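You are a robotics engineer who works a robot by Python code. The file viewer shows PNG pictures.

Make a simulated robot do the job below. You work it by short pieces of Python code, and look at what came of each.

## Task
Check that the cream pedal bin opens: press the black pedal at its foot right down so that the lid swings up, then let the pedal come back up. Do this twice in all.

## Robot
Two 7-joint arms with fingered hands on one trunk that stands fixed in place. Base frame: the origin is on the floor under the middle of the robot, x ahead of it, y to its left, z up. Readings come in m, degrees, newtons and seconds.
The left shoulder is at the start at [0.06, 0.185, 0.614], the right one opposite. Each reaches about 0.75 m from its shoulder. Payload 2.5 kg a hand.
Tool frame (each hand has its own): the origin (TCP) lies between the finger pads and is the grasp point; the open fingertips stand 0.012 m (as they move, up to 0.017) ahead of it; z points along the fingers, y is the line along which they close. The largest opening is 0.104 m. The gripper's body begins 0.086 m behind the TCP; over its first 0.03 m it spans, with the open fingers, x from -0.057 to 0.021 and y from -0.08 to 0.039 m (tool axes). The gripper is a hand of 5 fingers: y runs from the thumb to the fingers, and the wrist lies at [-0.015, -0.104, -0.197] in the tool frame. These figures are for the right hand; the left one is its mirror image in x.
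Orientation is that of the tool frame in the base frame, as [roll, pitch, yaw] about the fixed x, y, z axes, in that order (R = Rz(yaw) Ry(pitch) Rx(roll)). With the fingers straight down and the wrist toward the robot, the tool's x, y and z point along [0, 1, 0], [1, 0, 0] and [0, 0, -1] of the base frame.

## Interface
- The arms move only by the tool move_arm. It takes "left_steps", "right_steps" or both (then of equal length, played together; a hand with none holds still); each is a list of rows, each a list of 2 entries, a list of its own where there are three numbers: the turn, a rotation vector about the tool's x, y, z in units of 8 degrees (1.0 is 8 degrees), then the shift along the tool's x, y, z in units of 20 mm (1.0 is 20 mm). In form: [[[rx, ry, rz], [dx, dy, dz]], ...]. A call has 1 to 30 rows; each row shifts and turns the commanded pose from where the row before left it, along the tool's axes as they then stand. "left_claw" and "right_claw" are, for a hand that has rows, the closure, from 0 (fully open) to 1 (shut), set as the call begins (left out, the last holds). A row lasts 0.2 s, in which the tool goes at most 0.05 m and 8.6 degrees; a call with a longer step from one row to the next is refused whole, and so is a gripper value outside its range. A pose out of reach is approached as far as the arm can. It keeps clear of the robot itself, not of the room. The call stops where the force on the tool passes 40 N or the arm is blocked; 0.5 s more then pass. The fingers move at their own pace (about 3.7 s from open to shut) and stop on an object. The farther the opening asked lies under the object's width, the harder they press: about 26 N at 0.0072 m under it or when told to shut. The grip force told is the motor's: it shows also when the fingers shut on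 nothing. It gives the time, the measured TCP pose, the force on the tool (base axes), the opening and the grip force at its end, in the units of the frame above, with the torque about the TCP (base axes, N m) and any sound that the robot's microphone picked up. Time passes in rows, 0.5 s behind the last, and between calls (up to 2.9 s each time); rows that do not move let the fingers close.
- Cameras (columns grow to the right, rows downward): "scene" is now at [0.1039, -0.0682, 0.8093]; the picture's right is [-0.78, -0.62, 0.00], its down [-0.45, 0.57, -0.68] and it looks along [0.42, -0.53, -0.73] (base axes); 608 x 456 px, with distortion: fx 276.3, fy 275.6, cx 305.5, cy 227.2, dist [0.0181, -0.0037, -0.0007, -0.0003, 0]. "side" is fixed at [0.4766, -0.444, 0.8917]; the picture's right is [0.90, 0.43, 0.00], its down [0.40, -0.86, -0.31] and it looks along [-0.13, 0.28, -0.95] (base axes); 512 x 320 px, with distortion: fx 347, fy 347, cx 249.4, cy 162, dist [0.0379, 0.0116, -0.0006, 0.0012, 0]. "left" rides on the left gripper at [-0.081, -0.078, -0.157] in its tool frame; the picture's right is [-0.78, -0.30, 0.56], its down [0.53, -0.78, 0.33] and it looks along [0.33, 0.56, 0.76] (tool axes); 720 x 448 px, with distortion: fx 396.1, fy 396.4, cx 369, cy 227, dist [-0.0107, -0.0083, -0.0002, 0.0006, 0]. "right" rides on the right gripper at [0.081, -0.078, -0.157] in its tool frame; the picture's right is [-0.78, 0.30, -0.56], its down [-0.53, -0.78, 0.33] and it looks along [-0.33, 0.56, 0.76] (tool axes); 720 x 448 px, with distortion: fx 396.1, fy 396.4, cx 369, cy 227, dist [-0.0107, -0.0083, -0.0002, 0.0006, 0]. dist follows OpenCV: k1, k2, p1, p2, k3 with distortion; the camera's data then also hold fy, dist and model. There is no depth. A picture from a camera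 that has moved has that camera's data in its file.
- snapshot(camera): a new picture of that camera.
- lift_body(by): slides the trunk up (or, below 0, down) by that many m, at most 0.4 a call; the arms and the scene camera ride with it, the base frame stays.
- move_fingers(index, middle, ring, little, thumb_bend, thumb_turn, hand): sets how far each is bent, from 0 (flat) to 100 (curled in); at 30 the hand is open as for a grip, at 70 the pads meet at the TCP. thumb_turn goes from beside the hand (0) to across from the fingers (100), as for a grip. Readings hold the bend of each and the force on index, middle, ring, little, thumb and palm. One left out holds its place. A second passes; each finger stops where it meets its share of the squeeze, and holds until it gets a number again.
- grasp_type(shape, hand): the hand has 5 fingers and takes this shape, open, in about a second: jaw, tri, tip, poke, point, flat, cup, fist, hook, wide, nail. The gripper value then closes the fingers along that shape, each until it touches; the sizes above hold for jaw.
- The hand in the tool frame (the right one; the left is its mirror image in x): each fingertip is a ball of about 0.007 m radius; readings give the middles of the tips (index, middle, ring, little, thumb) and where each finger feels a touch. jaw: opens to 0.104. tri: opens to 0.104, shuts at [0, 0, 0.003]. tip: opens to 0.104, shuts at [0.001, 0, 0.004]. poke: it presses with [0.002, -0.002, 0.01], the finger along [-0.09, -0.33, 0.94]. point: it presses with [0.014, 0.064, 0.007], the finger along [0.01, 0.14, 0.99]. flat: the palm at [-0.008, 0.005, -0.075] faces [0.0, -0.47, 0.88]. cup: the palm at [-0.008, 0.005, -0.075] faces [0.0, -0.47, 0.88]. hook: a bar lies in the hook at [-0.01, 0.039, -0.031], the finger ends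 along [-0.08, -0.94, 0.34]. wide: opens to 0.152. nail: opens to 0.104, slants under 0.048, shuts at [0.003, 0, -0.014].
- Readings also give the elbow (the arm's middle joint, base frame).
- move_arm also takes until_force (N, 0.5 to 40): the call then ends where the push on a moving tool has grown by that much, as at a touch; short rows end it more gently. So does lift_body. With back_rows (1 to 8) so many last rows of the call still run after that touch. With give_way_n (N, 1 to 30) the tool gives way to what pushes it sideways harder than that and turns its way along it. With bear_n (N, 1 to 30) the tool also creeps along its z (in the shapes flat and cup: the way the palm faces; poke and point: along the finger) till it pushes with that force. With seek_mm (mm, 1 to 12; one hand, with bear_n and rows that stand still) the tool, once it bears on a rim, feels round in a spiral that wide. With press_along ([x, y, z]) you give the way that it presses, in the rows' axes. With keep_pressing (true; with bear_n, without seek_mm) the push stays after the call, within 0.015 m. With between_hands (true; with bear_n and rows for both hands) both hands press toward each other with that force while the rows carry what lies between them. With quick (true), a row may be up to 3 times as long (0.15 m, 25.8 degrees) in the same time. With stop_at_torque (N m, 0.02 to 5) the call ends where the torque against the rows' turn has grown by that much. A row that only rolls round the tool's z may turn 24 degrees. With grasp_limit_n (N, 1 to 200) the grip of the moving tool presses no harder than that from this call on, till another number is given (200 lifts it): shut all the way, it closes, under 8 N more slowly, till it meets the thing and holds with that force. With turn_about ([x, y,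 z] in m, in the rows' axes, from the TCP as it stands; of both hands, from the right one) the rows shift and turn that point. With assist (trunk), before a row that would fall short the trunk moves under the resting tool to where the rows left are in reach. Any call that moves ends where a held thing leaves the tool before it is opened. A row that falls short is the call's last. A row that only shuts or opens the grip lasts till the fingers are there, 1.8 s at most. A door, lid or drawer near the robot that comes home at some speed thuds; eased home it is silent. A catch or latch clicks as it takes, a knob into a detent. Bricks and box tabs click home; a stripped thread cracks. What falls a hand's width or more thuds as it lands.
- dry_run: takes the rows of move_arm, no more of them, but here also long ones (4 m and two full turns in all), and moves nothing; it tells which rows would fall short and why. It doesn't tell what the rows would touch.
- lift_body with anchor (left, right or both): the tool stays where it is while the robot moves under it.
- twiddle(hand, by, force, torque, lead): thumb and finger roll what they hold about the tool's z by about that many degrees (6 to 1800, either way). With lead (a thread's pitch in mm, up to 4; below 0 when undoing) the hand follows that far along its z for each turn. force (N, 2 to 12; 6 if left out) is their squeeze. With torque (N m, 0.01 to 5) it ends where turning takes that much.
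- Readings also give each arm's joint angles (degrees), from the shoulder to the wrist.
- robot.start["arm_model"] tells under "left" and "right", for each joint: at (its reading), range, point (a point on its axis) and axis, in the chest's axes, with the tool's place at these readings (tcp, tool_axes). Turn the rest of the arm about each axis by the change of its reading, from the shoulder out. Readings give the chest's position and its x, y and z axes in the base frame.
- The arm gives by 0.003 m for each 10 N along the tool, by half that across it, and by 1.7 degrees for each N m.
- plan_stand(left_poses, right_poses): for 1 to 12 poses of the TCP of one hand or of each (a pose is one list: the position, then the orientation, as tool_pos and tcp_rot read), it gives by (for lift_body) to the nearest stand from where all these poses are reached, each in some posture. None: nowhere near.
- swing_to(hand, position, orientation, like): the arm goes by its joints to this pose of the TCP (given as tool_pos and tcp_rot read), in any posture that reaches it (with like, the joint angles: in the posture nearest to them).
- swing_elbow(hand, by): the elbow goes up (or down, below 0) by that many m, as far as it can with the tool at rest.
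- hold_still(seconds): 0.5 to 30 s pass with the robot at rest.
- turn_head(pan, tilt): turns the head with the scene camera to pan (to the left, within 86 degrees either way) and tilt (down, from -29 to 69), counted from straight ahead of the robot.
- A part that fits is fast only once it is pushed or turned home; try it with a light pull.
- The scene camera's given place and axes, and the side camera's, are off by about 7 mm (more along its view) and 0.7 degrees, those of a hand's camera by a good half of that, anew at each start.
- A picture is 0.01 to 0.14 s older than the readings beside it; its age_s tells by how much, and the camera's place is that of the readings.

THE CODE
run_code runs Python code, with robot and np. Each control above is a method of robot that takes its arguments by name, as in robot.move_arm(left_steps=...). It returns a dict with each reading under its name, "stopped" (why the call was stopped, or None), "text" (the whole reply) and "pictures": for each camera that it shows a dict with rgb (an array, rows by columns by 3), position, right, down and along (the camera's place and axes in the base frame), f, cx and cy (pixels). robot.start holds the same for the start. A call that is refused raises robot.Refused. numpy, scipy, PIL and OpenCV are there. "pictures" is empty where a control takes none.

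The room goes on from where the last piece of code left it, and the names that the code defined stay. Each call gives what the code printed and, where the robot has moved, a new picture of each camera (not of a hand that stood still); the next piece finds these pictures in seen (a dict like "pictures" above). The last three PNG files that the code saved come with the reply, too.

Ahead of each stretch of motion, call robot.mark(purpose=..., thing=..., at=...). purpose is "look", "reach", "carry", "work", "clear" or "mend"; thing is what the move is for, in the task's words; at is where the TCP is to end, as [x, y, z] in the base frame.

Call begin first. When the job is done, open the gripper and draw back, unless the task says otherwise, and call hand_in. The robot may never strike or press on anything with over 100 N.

Request:
begin()

```text
The code runs in /workdir/runs/start0.
time: 0.0
left_tool_pos: [0.3811, -0.0096, 0.3145]
left_tcp_rot: [-179.9, -0.1, 90.1]
left_contact_force: [0.5, -0.1, 0.3]
left_torque: [-0.02, 0.0, 0.0]
left_width: 0.1036
left_finger_force: 0.0
left_shape: jaw
left_bend: [30.0, 30.0, 30.0, 30.0, 30.0, 97.0]
left_finger forces: [0.1, 0.0, 0.0, 0.0, 0.1, 0.0]
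left_fingertips: [[-0.0065, 0.058, 0.0031], [0.0111, 0.0586, 0.0043], [0.0285, 0.0603, 0.0], [0.0437, 0.0571, -0.0185], [-0.0001, -0.0589, 0.0019]]
left_joint angles: [21.1, 3.8, -48.9, 119.8, -9.8, -106.2, 45.6]
left_elbow: [0.1682, 0.1884, 0.3655]
right_tool_pos: [0.2286, -0.3057, 0.2796]
right_tcp_rot: [-179.9, -0.1, 90.1]
right_contact_force: [-0.2, -0.2, 1.2]
right_torque: [0.03, -0.01, -0.02]
right_width: 0.1038
right_finger_force: 0.1
right_shape: jaw
right_bend: [30.0, 30.0, 30.0, 30.0, 30.0, 97.0]
right_finger forces: [0.0, 0.0, 0.0, 0.1, 0.1, 0.0]
right_fingertips: [[0.0057, 0.0578, 0.0029], [-0.0116, 0.0589, 0.0041], [-0.0285, 0.0593, -0.0006], [-0.0432, 0.0568, -0.0194], [-0.0001, -0.0595, 0.0026]]
right_joint angles: [-66.2, 35.6, 36.5, 143.6, 39.0, -48.7, 14.0]
right_elbow: [-0.1286, -0.3507, 0.5156]
trunk travel left (down, up): [-0.169, 0.681]
chest position: [0.002, -0.0009, 0.6144]
chest axes: [[1.0, 0.0, -0.0013], [0.0, 1.0, 0.0015], [0.0013, -0.0015, 1.0]]
head pan, tilt: [-51.7, 46.9]
at 0 s; pictures: scene, right, left, side
```

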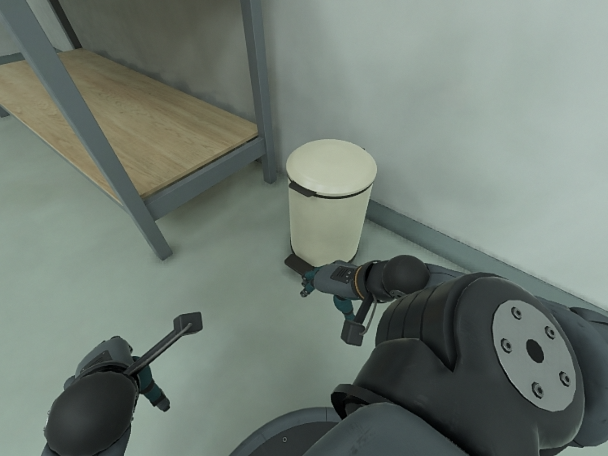

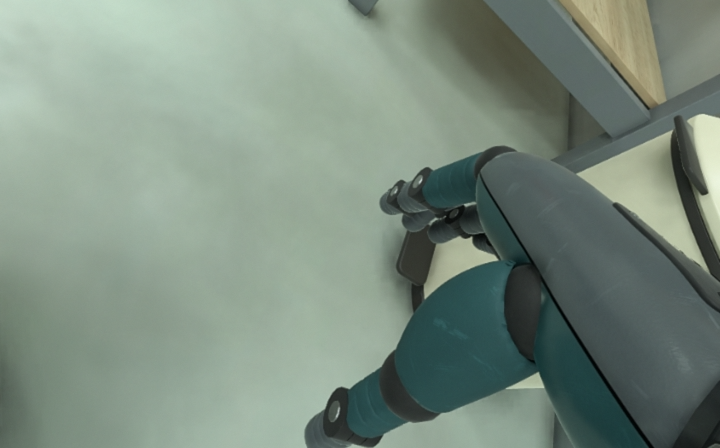

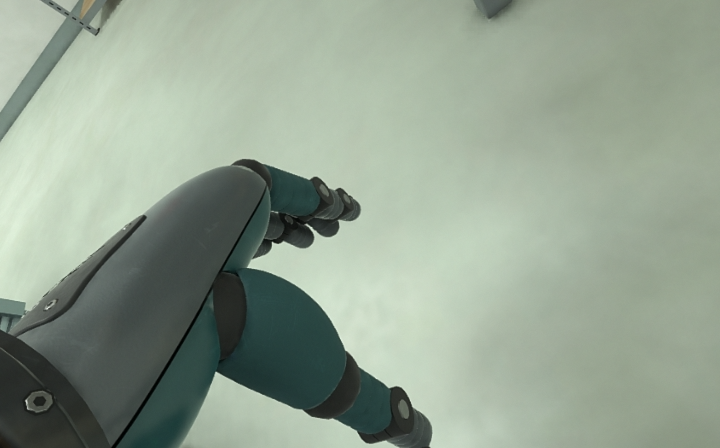

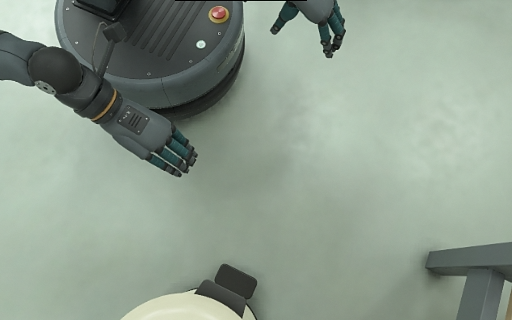

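```python
from PIL import Image
import cv2
print(robot.start.keys())
P=robot.start['pictures']
for k,v in P.items():
    print(k,{a:b for a,b in v.items() if a!='rgb'})
def crop(p,box,s,name):
    im=Image.fromarray(np.asarray(p['rgb'],dtype=np.uint8)).crop(box)
    im=im.resize((im.width*s,im.height*s),Image.BICUBIC); im.save(name)
crop(P['scene'],(260,125,400,305),6,'a.png')
crop(P['side'],(170,245,290,320),8,'b.png')
crop(P['right'],(370,190,490,330),7,'c.png')
print(robot.start['arm_model'])
```

```text
dict_keys(['stopped', 'text', 'time', 'left_tool_pos', 'left_tcp_rot', 'left_contact_force', 'left_torque', 'left_width', 'left_finger_force', 'left_shape', 'left_bend', 'left_finger forces', 'left_fingertips', 'left_joint angles', 'left_elbow', 'right_tool_pos', 'right_tcp_rot', 'right_contact_force', 'right_torque', 'right_width', 'right_finger_force', 'right_shape', 'right_bend', 'right_finger forces', 'right_fingertips', 'right_joint angles', 'right_elbow', 'trunk travel left (down, up)', 'chest position', 'chest axes', 'head pan, tilt', 'pictures', 'arm_model'])
scene {'position': array([ 0.1039, -0.0682,  0.8093]), 'right': array([-7.846e-01, -6.200e-01,  1.000e-04]), 'down': array([-0.4539,  0.5744, -0.6812]), 'along': array([ 0.4223, -0.5345, -0.7321]), 'f': 276.3, 'cx': 305.5, 'cy': 227.2, 'fy': 275.6, 'dist': array([ 0.0181, -0.0037, -0.0007, -0.0003,  0.    ]), 'model': 'radial', 'age_s': 0.029}
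right {'position': array([ 0.1509, -0.2238,  0.4343]), 'right': array([ 0.2973, -0.7768,  0.5552]), 'down': array([-0.7763, -0.5352, -0.3331]), 'along': array([ 0.5558, -0.332 , -0.762 ]), 'f': 396.1, 'cx': 369.0, 'cy': 227.0, 'fy': 396.4, 'dist': array([-0.0107, -0.0083, -0.0002,  0.0006,  0.    ]), 'model': 'radial', 'age_s': 0.043}
left {'position': array([ 0.3043, -0.0907,  0.471 ]), 'right': array([-0.2957, -0.7765, -0.5565]), 'down': array([-0.7767,  0.5346, -0.3331]), 'along': array([ 0.5562,  0.3338, -0.7611]), 'f': 396.1, 'cx': 369.0, 'cy': 227.0, 'fy': 396.4, 'dist': array([-0.0107, -0.0083, -0.0002,  0.0006,  0.    ]), 'model': 'radial', 'age_s': 0.039}
side {'position': array([ 0.4766, -0.444 ,  0.8917]), 'right': array([0.9048, 0.4258, 0.    ]), 'down': array([ 0.4048, -0.86  , -0.3108]), 'along': array([-0.1323,  0.2812, -0.9505]), 'f': 347.0, 'cx': 249.4, 'cy': 162.0, 'fy': 347.0, 'dist': array([ 0.0379,  0.0116, -0.0006,  0.0012,  0.    ]), 'model': 'radial', 'age_s': 0.071}
{'left': {'at': [21.13, 3.79, -48.9, 119.75, -9.84, -106.15, 45.57], 'range': [[-66.0, 170.0], [-23.0, 147.0], [-147.0, 147.0], [2.0, 144.0], [-164.0, 164.0], [-115.0, 115.0], [-172.0, 172.0]], 'point': [[0.0592, 0.1257, -0.0002], [0.0592, 0.1859, -0.0003], [0.0884, 0.1912, -0.0756], [0.1693, 0.1884, -0.2476], [0.2119, 0.1262, -0.2105], [0.2758, 0.0075, -0.1015], [0.309, 0.0074, -0.1454]], 'axis': [[0.0, -1.0, 0.0015], [0.9323, 0.0006, 0.3617], [-0.3609, -0.0647, 0.9304], [-0.6868, -0.6565, -0.3121], [-0.3687, 0.6846, -0.6288], [-0.5696, -0.701, -0.4292], [-0.603, 0.0016, 0.7977]], 'slides': [False, False, False, False, False, False, False], 'tcp': [0.3806, -0.0079, -0.2985], 'tool_axes': [[-0.0001, 1.0, -0.0021], [1.0, 0.0001, 0.0015], [0.0015, -0.0021, -1.0]]}, 'right': {'at': [-66.17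, 35.64, 36.45, 143.63, 38.95, -48.67, 13.99], 'range': [[-66.0, 170.0], [-23.0, 147.0], [-147.0, 147.0], [2.0, 144.0], [-164.0, 164.0], [-115.0, 115.0], [-172.0, 172.0]], 'point': [[0.0592, -0.1239, 0.0002], [0.0592, -0.1841, 0.0003], [-0.001, -0.2313, -0.0263], [-0.1285, -0.3512, -0.1003], [-0.0471, -0.351, -0.1209], [0.1227, -0.3193, -0.1361], [0.1559, -0.3194, -0.18]], 'axis': [[0.0, -1.0, 0.0015], [-0.4053, 0.0014, 0.9142], [-0.7429, -0.5832, -0.3285], [0.1877, -0.6525, 0.7342], [0.9792, 0.1827, -0.088], [0.1942, -0.9698, 0.1476], [0.6029, -0.0008, -0.7979]], 'slides': [False, False, False, False, False, False, False], 'tcp': [0.2274, -0.3046, -0.3333], 'tool_axes': [[-0.0013, 1.0, -0.0019], [1.0, 0.0013, 0.0013], [0.0013, -0.0019, -1.0]]}}
at 0 s; pictures: a.png, b.png, c.png
```

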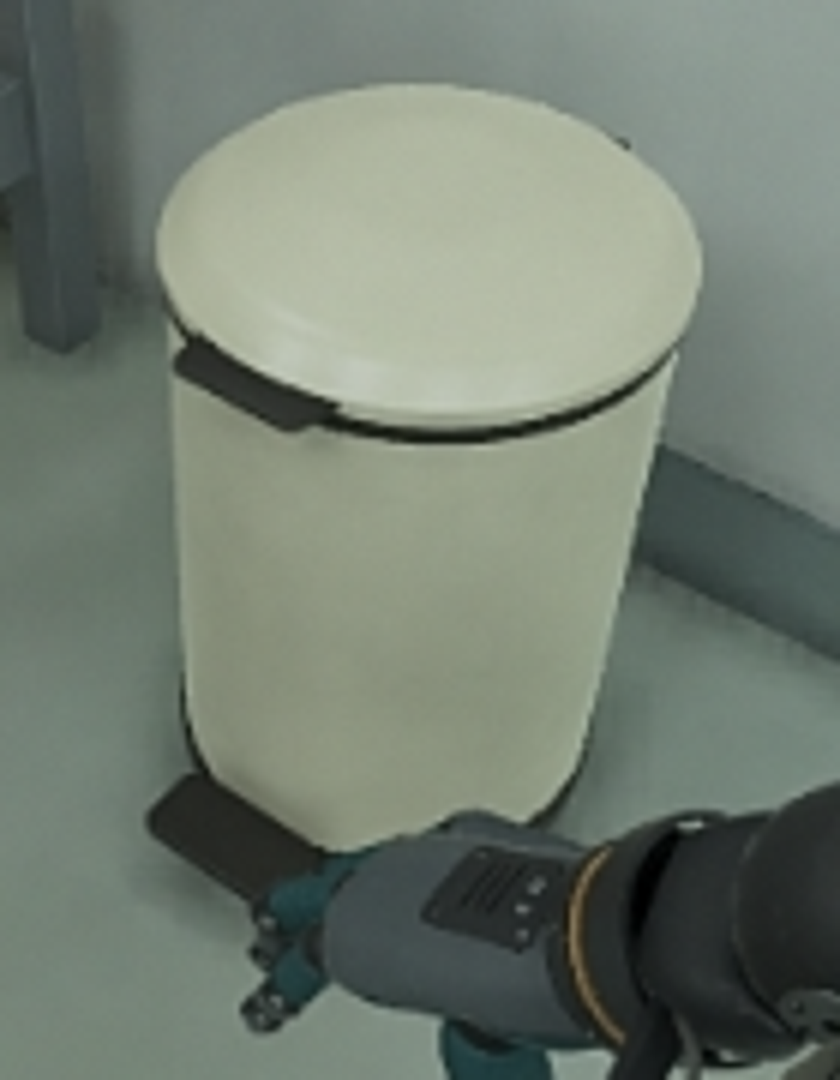

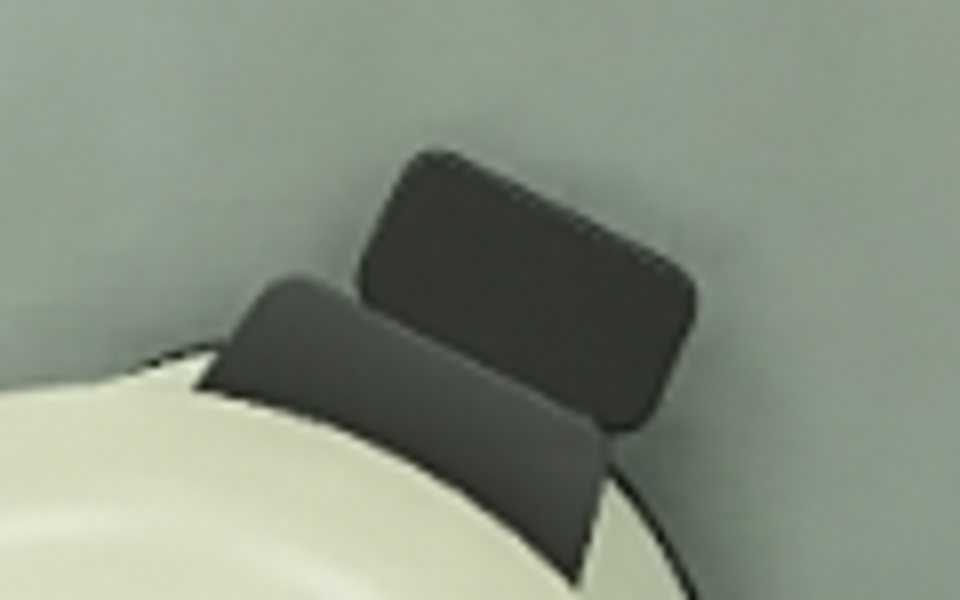

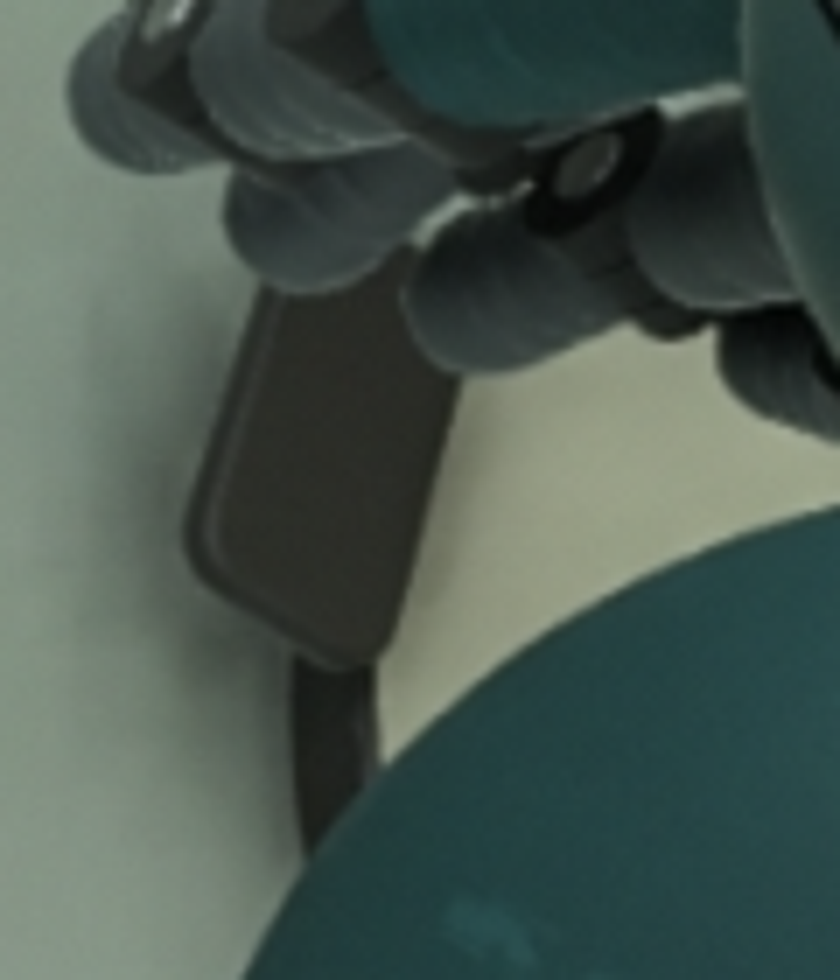

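```python
def ray(p,u,v):
    K=np.array([[p['f'],0,p['cx']],[0,p.get('fy',p['f']),p['cy']],[0,0,1]])
    x,y=cv2.undistortPoints(np.array([[[u,v]]],float),K,np.array(p['dist'],float))[0,0]
    d=x*np.array(p['right'])+y*np.array(p['down'])+np.array(p['along'])
    return np.array(p['position']),d/np.linalg.norm(d)
def proj(p,X):
    X=np.atleast_2d(X)-p['position']
    c=np.stack([X@p['right'],X@p['down'],X@p['along']],1)
    K=np.array([[p['f'],0,p['cx']],[0,p.get('fy',p['f']),p['cy']],[0,0,1]])
    return cv2.projectPoints(c,np.zeros(3),np.zeros(3),K,np.array(p['dist'],float))[0][:,0]
def tri(*rs):
    A=sum(np.eye(3)-np.outer(d,d) for o,d in rs); b=sum((np.eye(3)-np.outer(d,d))@o for o,d in rs)
    X=np.linalg.solve(A,b)
    return X.round(4),[round(np.linalg.norm(np.cross(X-o,d)),4) for o,d in rs]
def atz(r,z):
    o,d=r; return (o+d*(z-o[2])/d[2]).round(4)
sc=lambda x,y: ray(P['scene'],260+(x+.5)/6-.5,125+(y+.5)/6-.5)
sd=lambda x,y: ray(P['side'],170+(x+.5)/8-.5,245+(y+.5)/8-.5)
rt=lambda x,y: ray(P['right'],370+(x+.5)/7-.5,190+(y+.5)/7-.5)
print('A',tri(sd(420,135),rt(195,570)))
print('D',tri(sd(345,295),rt(378,680)))
print('B',tri(sd(712,282),sc(138,818)))
print('C',tri(sd(640,450),sc(190,765)))
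print('tab -x',tri(sd(277,262),sc(292,435)))
print('tab +x',tri(sd(622,430),sc(168,368)))
print('tab root -x',tri(sd(193,388),sc(340,405)))
print('tab root +x',tri(sd(578,590),sc(195,335)))
for z in (0.02,0.03,0.04,0.05):
    print(z,[atz(sd(*c),z) for c in [(420,135),(712,282),(640,450),(345,295)]])
    print('  ',atz(rt(195,570),z),atz(sc(138,818),z),atz(sc(190,765),z),atz(rt(378,680),z))
```

```text
A (array([ 0.4024, -0.4463,  0.0499]), [np.float64(0.0049), np.float64(0.0049)])
D (array([ 0.4036, -0.493 ,  0.0497]), [np.float64(0.0031), np.float64(0.0031)])
B (array([ 0.498 , -0.4435,  0.0665]), [np.float64(0.001), np.float64(0.001)])
C (array([ 0.499 , -0.4906,  0.0656]), [np.float64(0.0002), np.float64(0.0002)])
tab -x (array([ 0.4178, -0.4742,  0.3656]), [np.float64(0.0013), np.float64(0.0013)])
tab +x (array([ 0.4849, -0.4736,  0.3673]), [np.float64(0.0022), np.float64(0.0022)])
tab root -x (array([ 0.4135, -0.4996,  0.3668]), [np.float64(0.0022), np.float64(0.0022)])
tab root +x (array([ 0.4898, -0.499 ,  0.3672]), [np.float64(0.001), np.float64(0.001)])
0.02 [array([ 0.403 , -0.4424,  0.02  ]), array([ 0.4999, -0.4428,  0.02  ]), array([ 0.5001, -0.4933,  0.02  ]), array([ 0.4032, -0.4922,  0.02  ])]
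   [ 0.4188 -0.4678  0.02  ] [ 0.5219 -0.4678  0.02  ] [ 0.5234 -0.5164  0.02  ] [ 0.4211 -0.5165  0.02  ]
0.03 [array([ 0.4038, -0.4424,  0.03  ]), array([ 0.4997, -0.4428,  0.03  ]), array([ 0.4999, -0.4928,  0.03  ]), array([ 0.4041, -0.4917,  0.03  ])]
   [ 0.4124 -0.462   0.03  ] [ 0.5166 -0.4627  0.03  ] [ 0.5181 -0.5107  0.03  ] [ 0.4146 -0.5094  0.03  ]
0.04 [array([ 0.4047, -0.4424,  0.04  ]), array([ 0.4994, -0.4428,  0.04  ]), array([ 0.4996, -0.4922,  0.04  ]), array([ 0.4049, -0.4911,  0.04  ])]
   [ 0.4059 -0.4561  0.04  ] [ 0.5113 -0.4577  0.04  ] [ 0.5128 -0.5051  0.04  ] [ 0.408  -0.5023  0.04  ]
0.05 [array([ 0.4055, -0.4424,  0.05  ]), array([ 0.4991, -0.4428,  0.05  ]), array([ 0.4993, -0.4916,  0.05  ]), array([ 0.4057, -0.4906,  0.05  ])]
   [ 0.3994 -0.4502  0.05  ] [ 0.506  -0.4526  0.05  ] [ 0.5074 -0.4994  0.05  ] [ 0.4015 -0.4953  0.05  ]
at 0 s; pictures: none, as the robot has not moved
```

```python
from scipy.optimize import least_squares
from scipy.spatial.transform import Rotation as Rot, Slerp
pts=np.array([atz(sc(*c),0.365)[:2] for c in [(157,250),(165,290),(370,420),(440,426),(520,420),(600,390),(660,350),(700,280)]])
f=least_squares(lambda q:np.linalg.norm(pts-q[:2],axis=1)-q[2],[.45,-.62,.12]); print('lid',f.x,f.fun.round(4))
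pts=np.array([atz(sd(*c),0.367)[:2] for c in [(0,392),(193,388),(400,455),(578,590)]]+[atz(ray(P['side'],120,319),0.367)[:2],atz(ray(P['side'],140,305),0.367)[:2]])
f=least_squares(lambda q:np.linalg.norm(pts-q[:2],axis=1)-q[2],[.45,-.62,.12]); print('lid side',f.x,f.fun.round(4))
print('foot ring',[atz(sd(*c),0.02) for c in [(135,368),(215,342),(615,462),(697,595)]])
print('robot base',[atz(ray(P['side'],*c),z) for c,z in [((243,60),0.03),((200,115),0.03),((244,20),0.25),((190,77),0.25)]])
print('shelf leg',atz(ray(P['side'],428,262),0),atz(ray(P['scene'],165,258),0),atz(ray(P['scene'],271,183),0))
def Rtool(az,tilt,roll=0):
    a=np.radians(az); y=np.array([np.cos(a),np.sin(a),0]); z=np.array([0,0,-1.]); x=np.cross(y,z)
    R=np.stack([x,y,z],1)
    return R@Rot.from_euler('x',-tilt,degrees=True).as_matrix()@Rot.from_euler('y',roll,degrees=True).as_matrix()
tipT=np.array([0.002,-0.002,0.01])
for az in (-45,-60,-75,-90):
  for tilt in (15,20,25,30):
    R=Rtool(az,tilt); e=Rot.from_matrix(R).as_euler('xyz',degrees=True)
    ps=[list(np.array([0.452,-0.461,z])-R@tipT)+list(e) for z in (0.11,0.06,0.012)]
    box=np.array([[x,y,z] for x in (-.058,-.02,.023) for y in (.041,) for z in (-.03,-.06,-.129)])
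    W=box@R.T+ps[1][:3]
    cl=(np.linalg.norm(W[:,:2]-[.452,-.617],axis=1)-.122).min()
    r=robot.plan_stand(right_poses=ps)
    print(az,tilt,(R@[-.09,-.33,.94]).round(2),'clear',round(cl,3),'wrist',(R@[-.015,-.104,-.197]+ps[2][:3]).round(3),r['text'])
```

```text
lid [ 0.44893708 -0.61575312  0.12299292] [ 0.0003 -0.0009  0.0006  0.0008  0.0011 -0.0019 -0.0015  0.0016]
lid side [ 0.45284249 -0.61374484  0.12149313] [ 0.0002  0.0002 -0.     -0.0001  0.0003 -0.0006]
foot ring [array([ 0.3566, -0.5361,  0.02  ]), array([ 0.3745, -0.52  ,  0.02  ]), array([ 0.4949, -0.4993,  0.02  ]), array([ 0.531 , -0.5209,  0.02  ])]
robot base [array([0.2084, 0.0825, 0.03  ]), array([ 0.1771, -0.1244,  0.03  ]), array([0.2345, 0.0418, 0.25  ]), array([ 0.1937, -0.137 ,  0.25  ])]
shelf leg [ 0.8553 -0.2272  0.    ] [ 0.8738 -0.2252 -0.    ] [ 0.8741 -0.7816  0.    ]
-45 15 [-0.12 -0.01 -0.99] clear -0.028 wrist [ 0.332 -0.365  0.186] by: -0.1
-45 20 [-0.06 -0.07 -1.  ] clear -0.024 wrist [ 0.322 -0.355  0.172] by: -0.1
-45 25 [ 0.01 -0.13 -0.99] clear -0.02 wrist [ 0.313 -0.346  0.156] by: -0.1
-45 30 [ 0.07 -0.19 -0.98] clear -0.016 wrist [ 0.304 -0.337  0.14 ] by: -0.1
-60 15 [-0.12  0.02 -0.99] clear -0.017 wrist [ 0.361 -0.338  0.186] by: -0.1
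-60 20 [-0.07 -0.05 -1.  ] clear -0.012 wrist [ 0.354 -0.325  0.172] by: -0.1
-60 25 [-0.03 -0.13 -0.99] clear -0.008 wrist [ 0.347 -0.314  0.156] by: -0.1
-60 30 [ 0.01 -0.2  -0.98] clear -0.003 wrist [ 0.341 -0.303  0.14 ] by: -0.1
-75 15 [-0.11  0.05 -0.99] clear -0.001 wrist [ 0.396 -0.318  0.186] by: -0.1
-75 20 [-0.08 -0.03 -1.  ] clear 0.003 wrist [ 0.392 -0.304  0.172] by: -0.1
-75 25 [-0.06 -0.12 -0.99] clear 0.008 wrist [ 0.389 -0.292  0.156] by: -0.1
-75 30 [-0.04 -0.2  -0.98] clear 0.013 wrist [ 0.386 -0.28   0.14 ] by: None
-90 15 [-0.09  0.08 -0.99] clear 0.005 wrist [ 0.435 -0.309  0.186] by: None
-90 20 [-0.09 -0.01 -1.  ] clear 0.009 wrist [ 0.435 -0.294  0.172] by: None
-90 25 [-0.09 -0.1  -0.99] clear 0.014 wrist [ 0.435 -0.281  0.156] by: None
-90 30 [-0.09 -0.18 -0.98] clear 0.018 wrist [ 0.435 -0.269  0.14 ] by: None
at 0 s; pictures: scene, side
```

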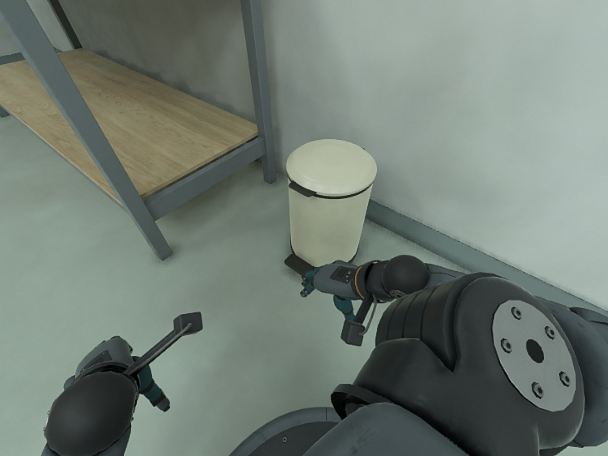

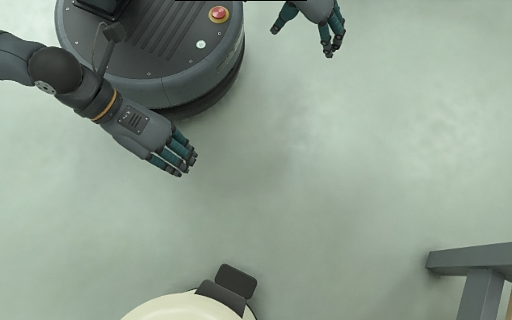

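```python
crop(P['side'],(30,0,270,140),4,'a.png')
crop(P['scene'],(210,380,370,456),6,'b.png')
M=robot.start['arm_model']['right']
def fk(q,M=M):
    T=np.eye(4); pts=[]
    for i in range(7):
        p=np.array(M['point'][i]); a=np.array(M['axis'][i]); a=a/np.linalg.norm(a)
        pts.append(T[:3,:3]@p+T[:3,3])
        R=Rot.from_rotvec(a*np.radians(q[i]-M['at'][i])).as_matrix()
        S=np.eye(4); S[:3,:3]=R; S[:3,3]=p-R@p; T=T@S
    return T[:3,:3]@M['tcp']+T[:3,3], T[:3,:3]@np.array(M['tool_axes']).T, np.array(pts)
rg=np.array(M['range']); chest0=np.array(robot.start['chest position'])
def ik(p,R,by,q0):
    c=chest0+[0,0,by]
    def f(q):
        a,b,_=fk(q); return np.r_[(a+c-p)*100,Rot.from_matrix(b@R.T).as_rotvec()*20,(q-q0)*1e-3]
    r=least_squares(f,np.clip(q0,rg[:,0]+1,rg[:,1]-1),bounds=(rg[:,0],rg[:,1]))
    return r.x,np.linalg.norm(r.fun[:3])/100,fk(r.x)[2][3]+c
for az,tilt in ((-65,25),(-72,25),(-80,25)):
  R=Rtool(az,tilt)
  for by in (-0.1,-0.12,-0.14):
    for z in (0.06,0.012):
        q,e,el=ik(np.array([0.452,-0.461,z])-R@tipT,R,by,np.array([20,20,0,60,0,-20,0.]))
        print(az,tilt,by,z,q.round(0),round(e,4),el.round(3))
```

```text
-65 25 -0.1 0.06 [  9.   6.  19.  72. -55. -48.  72.] 0.0 [ 0.124 -0.219  0.254]
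-65 25 -0.1 0.012 [ 12.  13.   6.  56. -57. -48.  92.] 0.0 [ 0.134 -0.249  0.262]
-65 25 -0.12 0.06 [ 10.   3.  22.  78. -54. -48.  65.] 0.0 [ 0.126 -0.207  0.233]
-65 25 -0.12 0.012 [ 10.  10.  12.  64. -57. -48.  84.] 0.0 [ 0.127 -0.237  0.237]
-65 25 -0.14 0.06 [ 10.   1.  25.  83. -52. -49.  58.] 0.0 [ 0.128 -0.197  0.213]
-65 25 -0.14 0.012 [  9.   7.  17.  70. -56. -48.  75.] 0.0 [ 0.125 -0.224  0.214]
-72 25 -0.1 0.06 [ 13.   9.  12.  68. -56. -58.  81.] 0.0 [ 0.138 -0.231  0.259]
-72 25 -0.1 0.012 [ 16.  14.  -0.  50. -55. -56.  99.] 0.0 [ 0.155 -0.251  0.27 ]
-72 25 -0.12 0.06 [ 12.   7.  15.  73. -55. -59.  75.] 0.0 [ 0.137 -0.222  0.238]
-72 25 -0.12 0.012 [ 14.  12.   5.  59. -56. -57.  91.] 0.0 [ 0.145 -0.244  0.244]
-72 25 -0.14 0.06 [ 12.   5.  18.  78. -55. -59.  69.] 0.0 [ 0.138 -0.214  0.217]
-72 25 -0.14 0.012 [ 13.  10.  10.  65. -56. -58.  84.] 0.0 [ 0.14  -0.235  0.221]
-80 25 -0.1 0.06 [ 18.  11.   6.  61. -55. -67.  90.] 0.0 [ 0.161 -0.239  0.269]
-80 25 -0.1 0.012 [ 24.  15.  -6.  41. -52. -64. 106.] 0.0 [ 0.184 -0.251  0.283]
-80 25 -0.12 0.06 [ 17.   9.   9.  67. -55. -68.  84.] 0.0 [ 0.157 -0.232  0.246]
-80 25 -0.12 0.012 [ 20.  13.  -0.  50. -54. -66.  99.] 0.0 [ 0.171 -0.247  0.255]
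-80 25 -0.14 0.06 [ 17.   8.  12.  72. -56. -69.  79.] 0.0 [ 0.156 -0.226  0.225]
-80 25 -0.14 0.012 [ 18.  12.   4.  58. -55. -67.  92.] 0.0 [ 0.163 -0.241  0.23 ]
at 0 s; pictures: a.png, b.png
```

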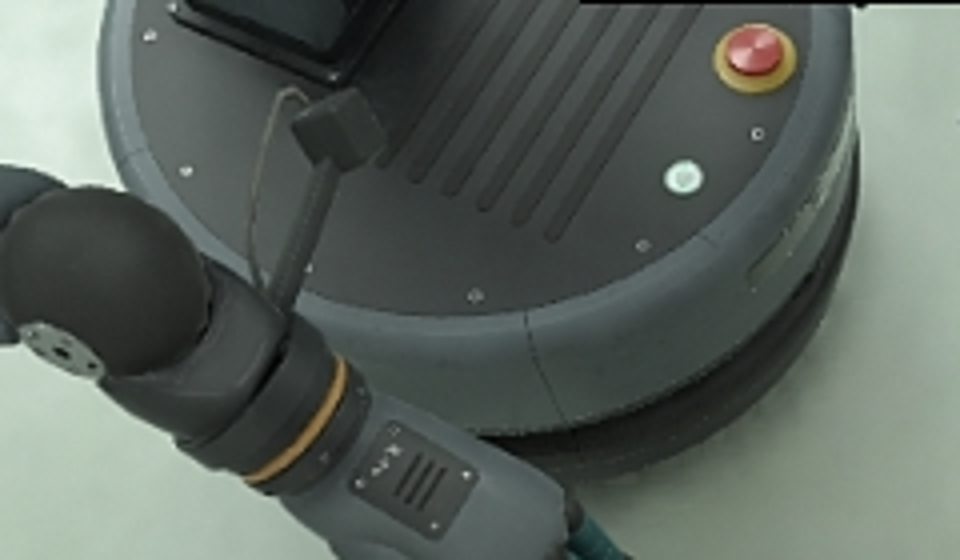

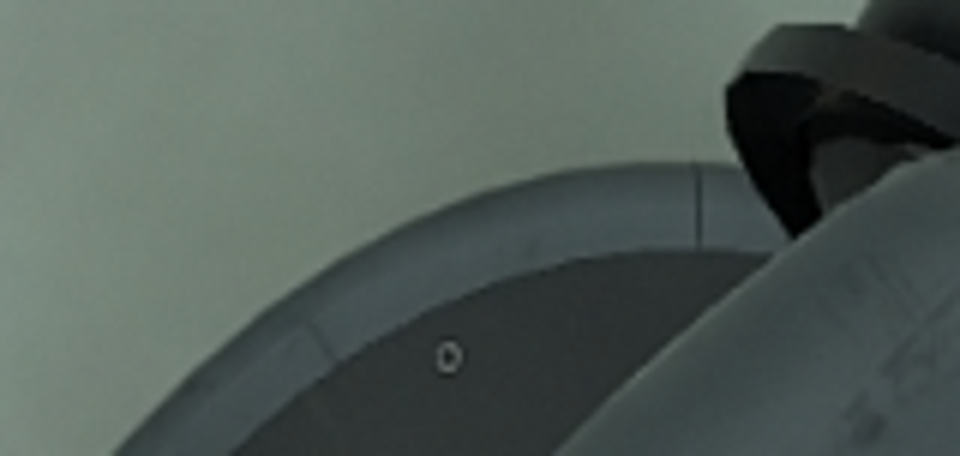

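```python
print('base screw',tri(ray(P['side'],30+475/4-.4,296/4-.4),ray(P['scene'],210+448/6-.4,380+357/6-.4)))
def pose(r): return np.array(r['right_tool_pos']),Rot.from_euler('xyz',r['right_tcp_rot'],degrees=True).as_matrix()
def rows_for(p0,R0,path):
    rows=[]
    for p,R in path:
        rows.append([list(np.degrees(Rot.from_matrix(R0.T@R).as_rotvec())/8),list(R0.T@(p-p0)/0.02)]); p0,R0=p,R
    return rows
Rp=Rtool(-70,25)
press_xy=np.array([0.452,-0.460])
above=np.r_[press_xy,0.095]-Rp@tipT
def approach(p0,R0,n=16):
    S=Slerp([0,1],Rot.from_matrix([R0,Rp])); ctl=above+[-0.02,0.06,0.06]
    out=[]
    for i in range(1,n+1):
        t=i/n; s=0.5*t+0.5*(3*t*t-2*t**3)
        out.append(((1-s)**2*p0+2*s*(1-s)*ctl+s*s*above,S(min(1,s/0.88)).as_matrix()))
    return out
p0,R0=pose(robot.start)
rows=rows_for(p0,R0,approach(p0,R0))
print(robot.dry_run(right_steps=rows)['text'])
e=list(Rot.from_matrix(Rp).as_euler('xyz',degrees=True))
print(e,robot.plan_stand(right_poses=[list(np.r_[press_xy,z]-Rp@tipT)+e for z in (0.095,0.055,0.005)])['text'])
```

```text
base screw (array([ 0.1374, -0.1287,  0.2512]), [np.float64(0.0471), np.float64(0.0471)])
every row is in reach
right fingertips at the last pose, as now bent (base frame): [[0.473, -0.507, 0.128], [0.457, -0.514, 0.127], [0.441, -0.518, 0.131], [0.423, -0.514, 0.147], [0.431, -0.409, 0.079]]
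[np.float64(155.0), np.float64(1.2722218725854067e-14), np.float64(20.000000000000004)] by: -0.1
at 0 s; pictures: scene, side
```

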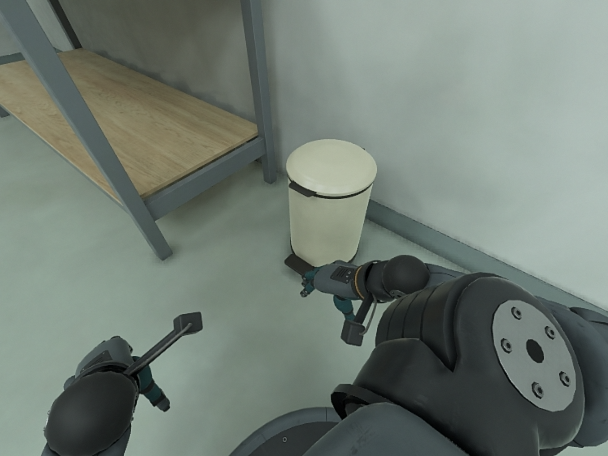

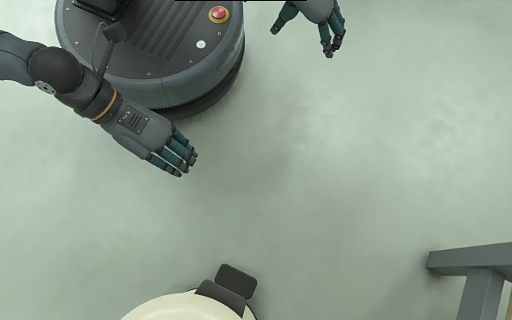

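```python
X,err=tri(ray(P['side'],30+643/4-.4,245/4-.4),ray(P['scene'],210+448/6-.4,380+357/6-.4)); print(X,err)
if max(err)<0.01 and X[2]<0.205:
    robot.mark(purpose='reach',thing='black pedal of the cream pedal bin',at=[float(v) for v in above])
    r=robot.lift_body(by=-0.1); print(r['stopped'])
    r=robot.grasp_type(shape='poke',hand='right'); print(r['text'])
    p0,R0=pose(r); rows=rows_for(p0,R0,approach(p0,R0,14))
    print(max(np.linalg.norm(a[0])*8 for a in rows),max(np.linalg.norm(a[1])*.02 for a in rows))
    print(robot.dry_run(right_steps=rows)['text'])
```

```text
[ 0.1666 -0.0911  0.2298] [np.float64(0.0002), np.float64(0.0002)]
at 0 s; pictures: none, as the robot has not moved
```

```python
pts=np.array([atz(ray(P['side'],30+x/4-.4,y/4-.4),0.23)[:2] for x,y in [(132,60),(160,175),(310,290),(470,316),(700,232),(812,50)]])
f=least_squares(lambda q:np.linalg.norm(pts-q[:2],axis=1)-q[2],[0,0,.2]); print('base flat',f.x)
print([np.linalg.norm(atz(ray(P['side'],30+x/4-.4,y/4-.4),0.2)[:2]-f.x[:2]) for x,y in [(98,70),(853,50)]])
for az,tilt in ((-65,22),(-65,25),(-70,22),(-70,25)):
  R=Rtool(az,tilt)
  for by in (-0.05,-0.06,-0.07,-0.08):
    for z in (0.01,):
        q,e,el=ik(np.array([0.448,-0.460,z])-R@tipT,R,by,np.array([20,20,0,60,0,-20,0.]))
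        print(az,tilt,by,z,q.round(0),round(e,4),el.round(3))
```

```text
base flat [0.00855396 0.00072939 0.19595383]
[np.float64(0.23043722435069483), np.float64(0.21813558397106647)]
-65 22 -0.05 0.01 [ 21.  18. -12.  32. -55. -44. 112.] 0.0 [ 0.171 -0.264  0.33 ]
-65 22 -0.06 0.01 [ 18.  17.  -5.  40. -55. -45. 106.] 0.0 [ 0.158 -0.262  0.314]
-65 22 -0.07 0.01 [ 15.  16.  -0.  45. -55. -46. 100.] 0.0 [ 0.149 -0.259  0.3  ]
-65 22 -0.08 0.01 [ 14.  14.   4.  50. -55. -46.  95.] 0.0 [ 0.142 -0.254  0.286]
-65 25 -0.05 0.01 [ 22.  18. -19.  28. -56. -47. 121.] 0.0 [ 0.178 -0.263  0.333]
-65 25 -0.06 0.01 [ 19.  18. -12.  36. -57. -47. 113.] 0.0 [ 0.162 -0.264  0.316]
-65 25 -0.07 0.01 [ 16.  17.  -6.  43. -57. -48. 108.] 0.0 [ 0.151 -0.262  0.301]
-65 25 -0.08 0.01 [ 14.  16.  -2.  48. -58. -48. 102.] 0.0 [ 0.142 -0.258  0.287]
-70 22 -0.05 0.01 [ 26.  17. -18.  24. -51. -48. 118.] 0.0 [ 0.193 -0.258  0.34 ]
-70 22 -0.06 0.01 [ 22.  17. -10.  34. -53. -50. 110.] 0.0 [ 0.176 -0.26   0.321]
-70 22 -0.07 0.01 [ 19.  16.  -5.  41. -53. -51. 104.] 0.0 [ 0.165 -0.258  0.306]
-70 22 -0.08 0.01 [ 17.  15.  -0.  46. -54. -51.  99.] 0.0 [ 0.157 -0.255  0.291]
-70 25 -0.05 0.01 [ 30.  16. -28.  16. -51. -49. 127.] 0.0 [ 0.208 -0.25   0.346]
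-70 25 -0.06 0.01 [ 23.  17. -16.  30. -54. -52. 117.] 0.0 [ 0.183 -0.258  0.324]
-70 25 -0.07 0.01 [ 20.  17. -10.  37. -55. -53. 111.] 0.0 [ 0.169 -0.259  0.307]
-70 25 -0.08 0.01 [ 17.  16.  -6.  44. -56. -53. 106.] 0.0 [ 0.159 -0.257  0.293]
at 0 s; pictures: none, as the robot has not moved
```

```python
Rp=Rtool(-68,24); press_xy=np.array([0.449,-0.460]); above=np.r_[press_xy,0.09]-Rp@tipT
robot.mark(purpose='reach',thing='black pedal of the cream pedal bin',at=[float(v) for v in above])
r=robot.lift_body(by=-0.075); print(r['stopped'])
r=robot.grasp_type(shape='poke',hand='right'); print(r['text'])
p0,R0=pose(r); path=approach(p0,R0,14); rows=rows_for(p0,R0,path)
print(max(np.linalg.norm(a[0])*8 for a in rows),max(np.linalg.norm(a[1])*.02 for a in rows))
print(robot.dry_run(right_steps=rows_for(p0,R0,path+[(above-[0,0,0.01*i],Rp) for i in range(1,9)]))['text'])
```

```text
None
time: 3.1
left_tool_pos: [0.3812, -0.0089, 0.2401]
left_tcp_rot: [-179.9, -0.1, 90.1]
left_contact_force: [-0.5, -0.2, 0.5]
left_torque: [0.0, 0.0, 0.0]
left_width: 0.1036
left_finger_force: 0.0
left_shape: jaw
left_bend: [30.0, 30.0, 30.0, 30.0, 30.0, 97.0]
left_finger forces: [0.0, 0.0, 0.0, 0.1, 0.0, 0.1]
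left_fingertips: [[-0.0065, 0.058, 0.0031], [0.0111, 0.0586, 0.0043], [0.0285, 0.0603, 0.0], [0.0437, 0.0571, -0.0185], [-0.0001, -0.0589, 0.0019]]
left_joint angles: [21.1, 3.7, -48.8, 119.6, -9.9, -106.1, 45.4]
left_elbow: [0.1688, 0.1871, 0.2937]
right_tool_pos: [0.2285, -0.3058, 0.2056]
right_tcp_rot: [-179.9, -0.1, 90.1]
right_contact_force: [-0.2, -0.1, 0.7]
right_torque: [0.02, 0.02, -0.02]
right_width: 0.0002
right_finger_force: 0.0
right_shape: poke
right_bend: [68.0, 90.0, 93.0, 93.0, 100.0, 96.0]
right_finger forces: [0.0, 0.1, 0.0, 0.0, 0.0, 0.1]
right_fingertips: [[0.0023, 0.007, 0.0048], [-0.0095, -0.003, -0.0417], [-0.0244, -0.0078, -0.0524], [-0.0386, -0.0092, -0.0572], [0.0104, 0.0005, -0.039]]
right_joint angles: [-66.0, 35.5, 36.5, 143.5, 39.2, -48.7, 13.7]
right_elbow: [-0.1275, -0.352, 0.44]
trunk travel left (down, up): [-0.094, 0.756]
chest position: [0.0005, -0.0009, 0.5403]
chest axes: [[1.0, 0.0, -0.0013], [0.0, 1.0, 0.0015], [0.0013, -0.0015, 1.0]]
head pan, tilt: [-51.7, 46.9]
7.252227730177663 0.0290951121311875
every row is in reach
right fingertips at the last pose, as now bent (base frame): [[0.451, -0.465, 0.018], [0.43, -0.443, 0.057], [0.412, -0.441, 0.064], [0.399, -0.444, 0.067], [0.449, -0.441, 0.056]]
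at 3 s; pictures: scene, right, left, side
```

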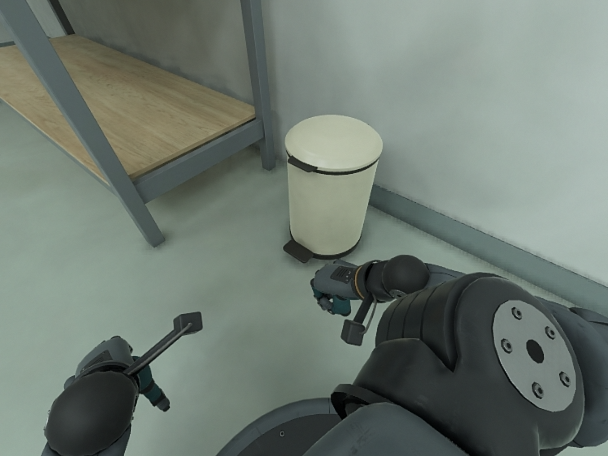

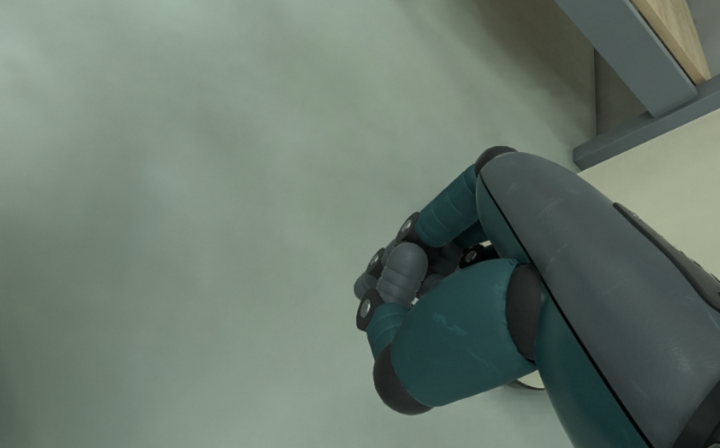

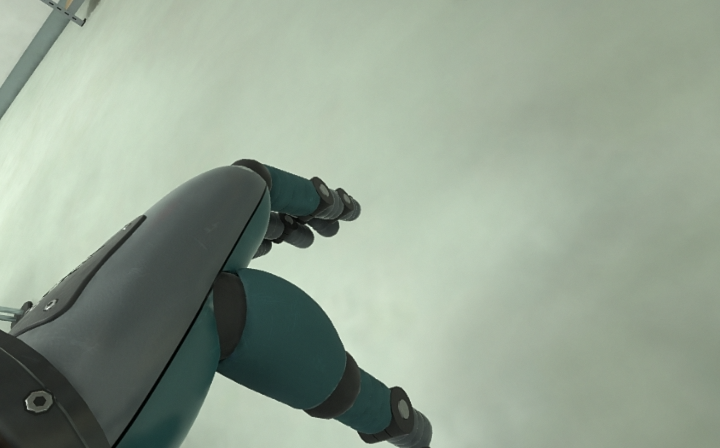

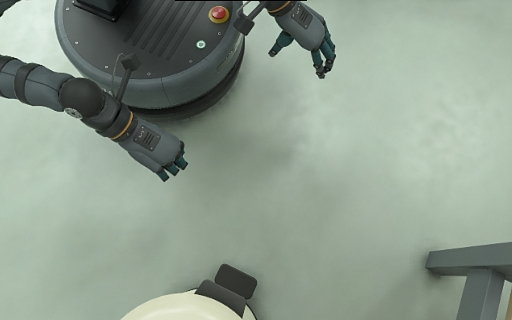

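```python
S1=dict(seen)
ballT=np.array(r['right_fingertips'][0])
above=np.array([0.450,-0.458,0.092])-Rp@ballT
robot.mark(purpose='reach',thing='black pedal of the cream pedal bin',at=[float(v) for v in above])
p0,R0=pose(r)
r=robot.move_arm(right_steps=rows_for(p0,R0,approach(p0,R0,14)))
def show(r):
    p,R=pose(r)
    print('stopped',r['stopped'],'ball',(p+R@np.array(r['right_fingertips'][0])).round(4))
    print('\n'.join(l for l in r['text'].split('\n') if not l.startswith(('left','chest axes','head','trunk'))))
show(r)
Q=r['pictures']
crop(Q['scene'],(250,190,370,310),7,'a.png'); crop(Q['side'],(170,210,300,320),7,'b.png')
```

```text
stopped None ball [ 0.448  -0.4509  0.0896]
time: 6.7
right_tool_pos: [0.4452, -0.4502, 0.0918]
right_tcp_rot: [155.9, 0.1, 22.1]
right_contact_force: [-0.7, -0.7, -0.2]
right_torque: [0.0, -0.04, 0.03]
right_width: 0.0002
right_finger_force: 0.1
right_shape: poke
right_bend: [71.0, 93.0, 95.0, 96.0, 100.0, 100.0]
right_finger forces: [0.1, 0.0, 0.0, 0.0, 0.0, 0.1]
right_fingertips: [[0.0023, 0.0007, 0.0027], [-0.0088, -0.004, -0.0465], [-0.0255, -0.0064, -0.055], [-0.0368, -0.0081, -0.0618], [0.0057, -0.0027, -0.0411]]
right_joint angles: [8.4, 13.1, 5.7, 72.8, -48.5, -59.2, 80.7]
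right_elbow: [0.1181, -0.2506, 0.2835]
right joints allow a turn about the tool's z of: [70.0, -90.0]
chest position: [0.002, -0.0008, 0.5392]
Traceback (most recent call last):
  File "code9", line 14, in <module>
    crop(Q['scene'],(250,190,370,310),7,'a.png'); crop(Q['side'],(170,210,300,320),7,'b.png')
         ~^^^^^^^^^
KeyError: 'scene'
at 7 s; pictures: scene, right, side
```

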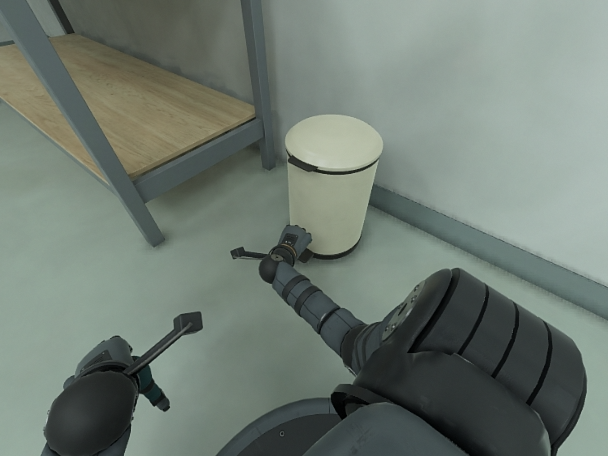

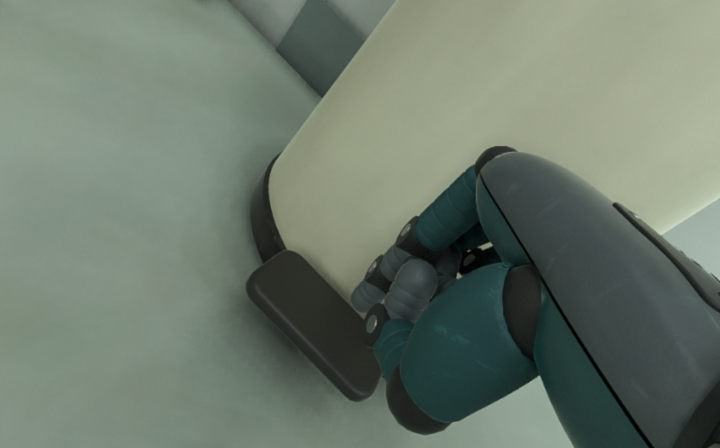

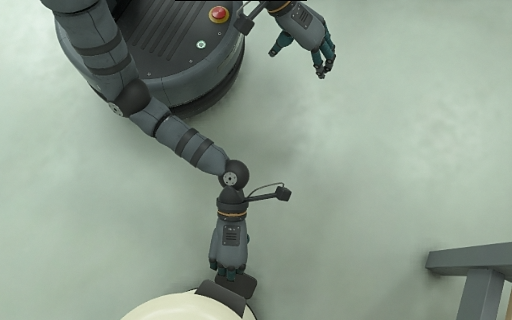

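```python
S2=dict(seen)
crop(S2['right'],(230,230,410,420),5,'a.png'); crop(S2['side'],(170,210,300,320),7,'b.png'); crop(S1['scene'],(270,220,370,280),9,'c.png')
print('B',tri(sd(712,282),ray(S2['right'],246,279)))
print('C',tri(sd(640,450),ray(S2['right'],291,246)))
print('A',tri(sd(420,135),ray(S2['right'],365,402)))
```

```text
B (array([ 0.497 , -0.4431,  0.0498]), [np.float64(0.0022), np.float64(0.0022)])
C (array([ 0.4973, -0.492 ,  0.0475]), [np.float64(0.0021), np.float64(0.0021)])
A (array([ 0.406 , -0.4426,  0.0492]), [np.float64(0.0006), np.float64(0.0006)])
at 7 s; pictures: a.png, b.png, c.png
```

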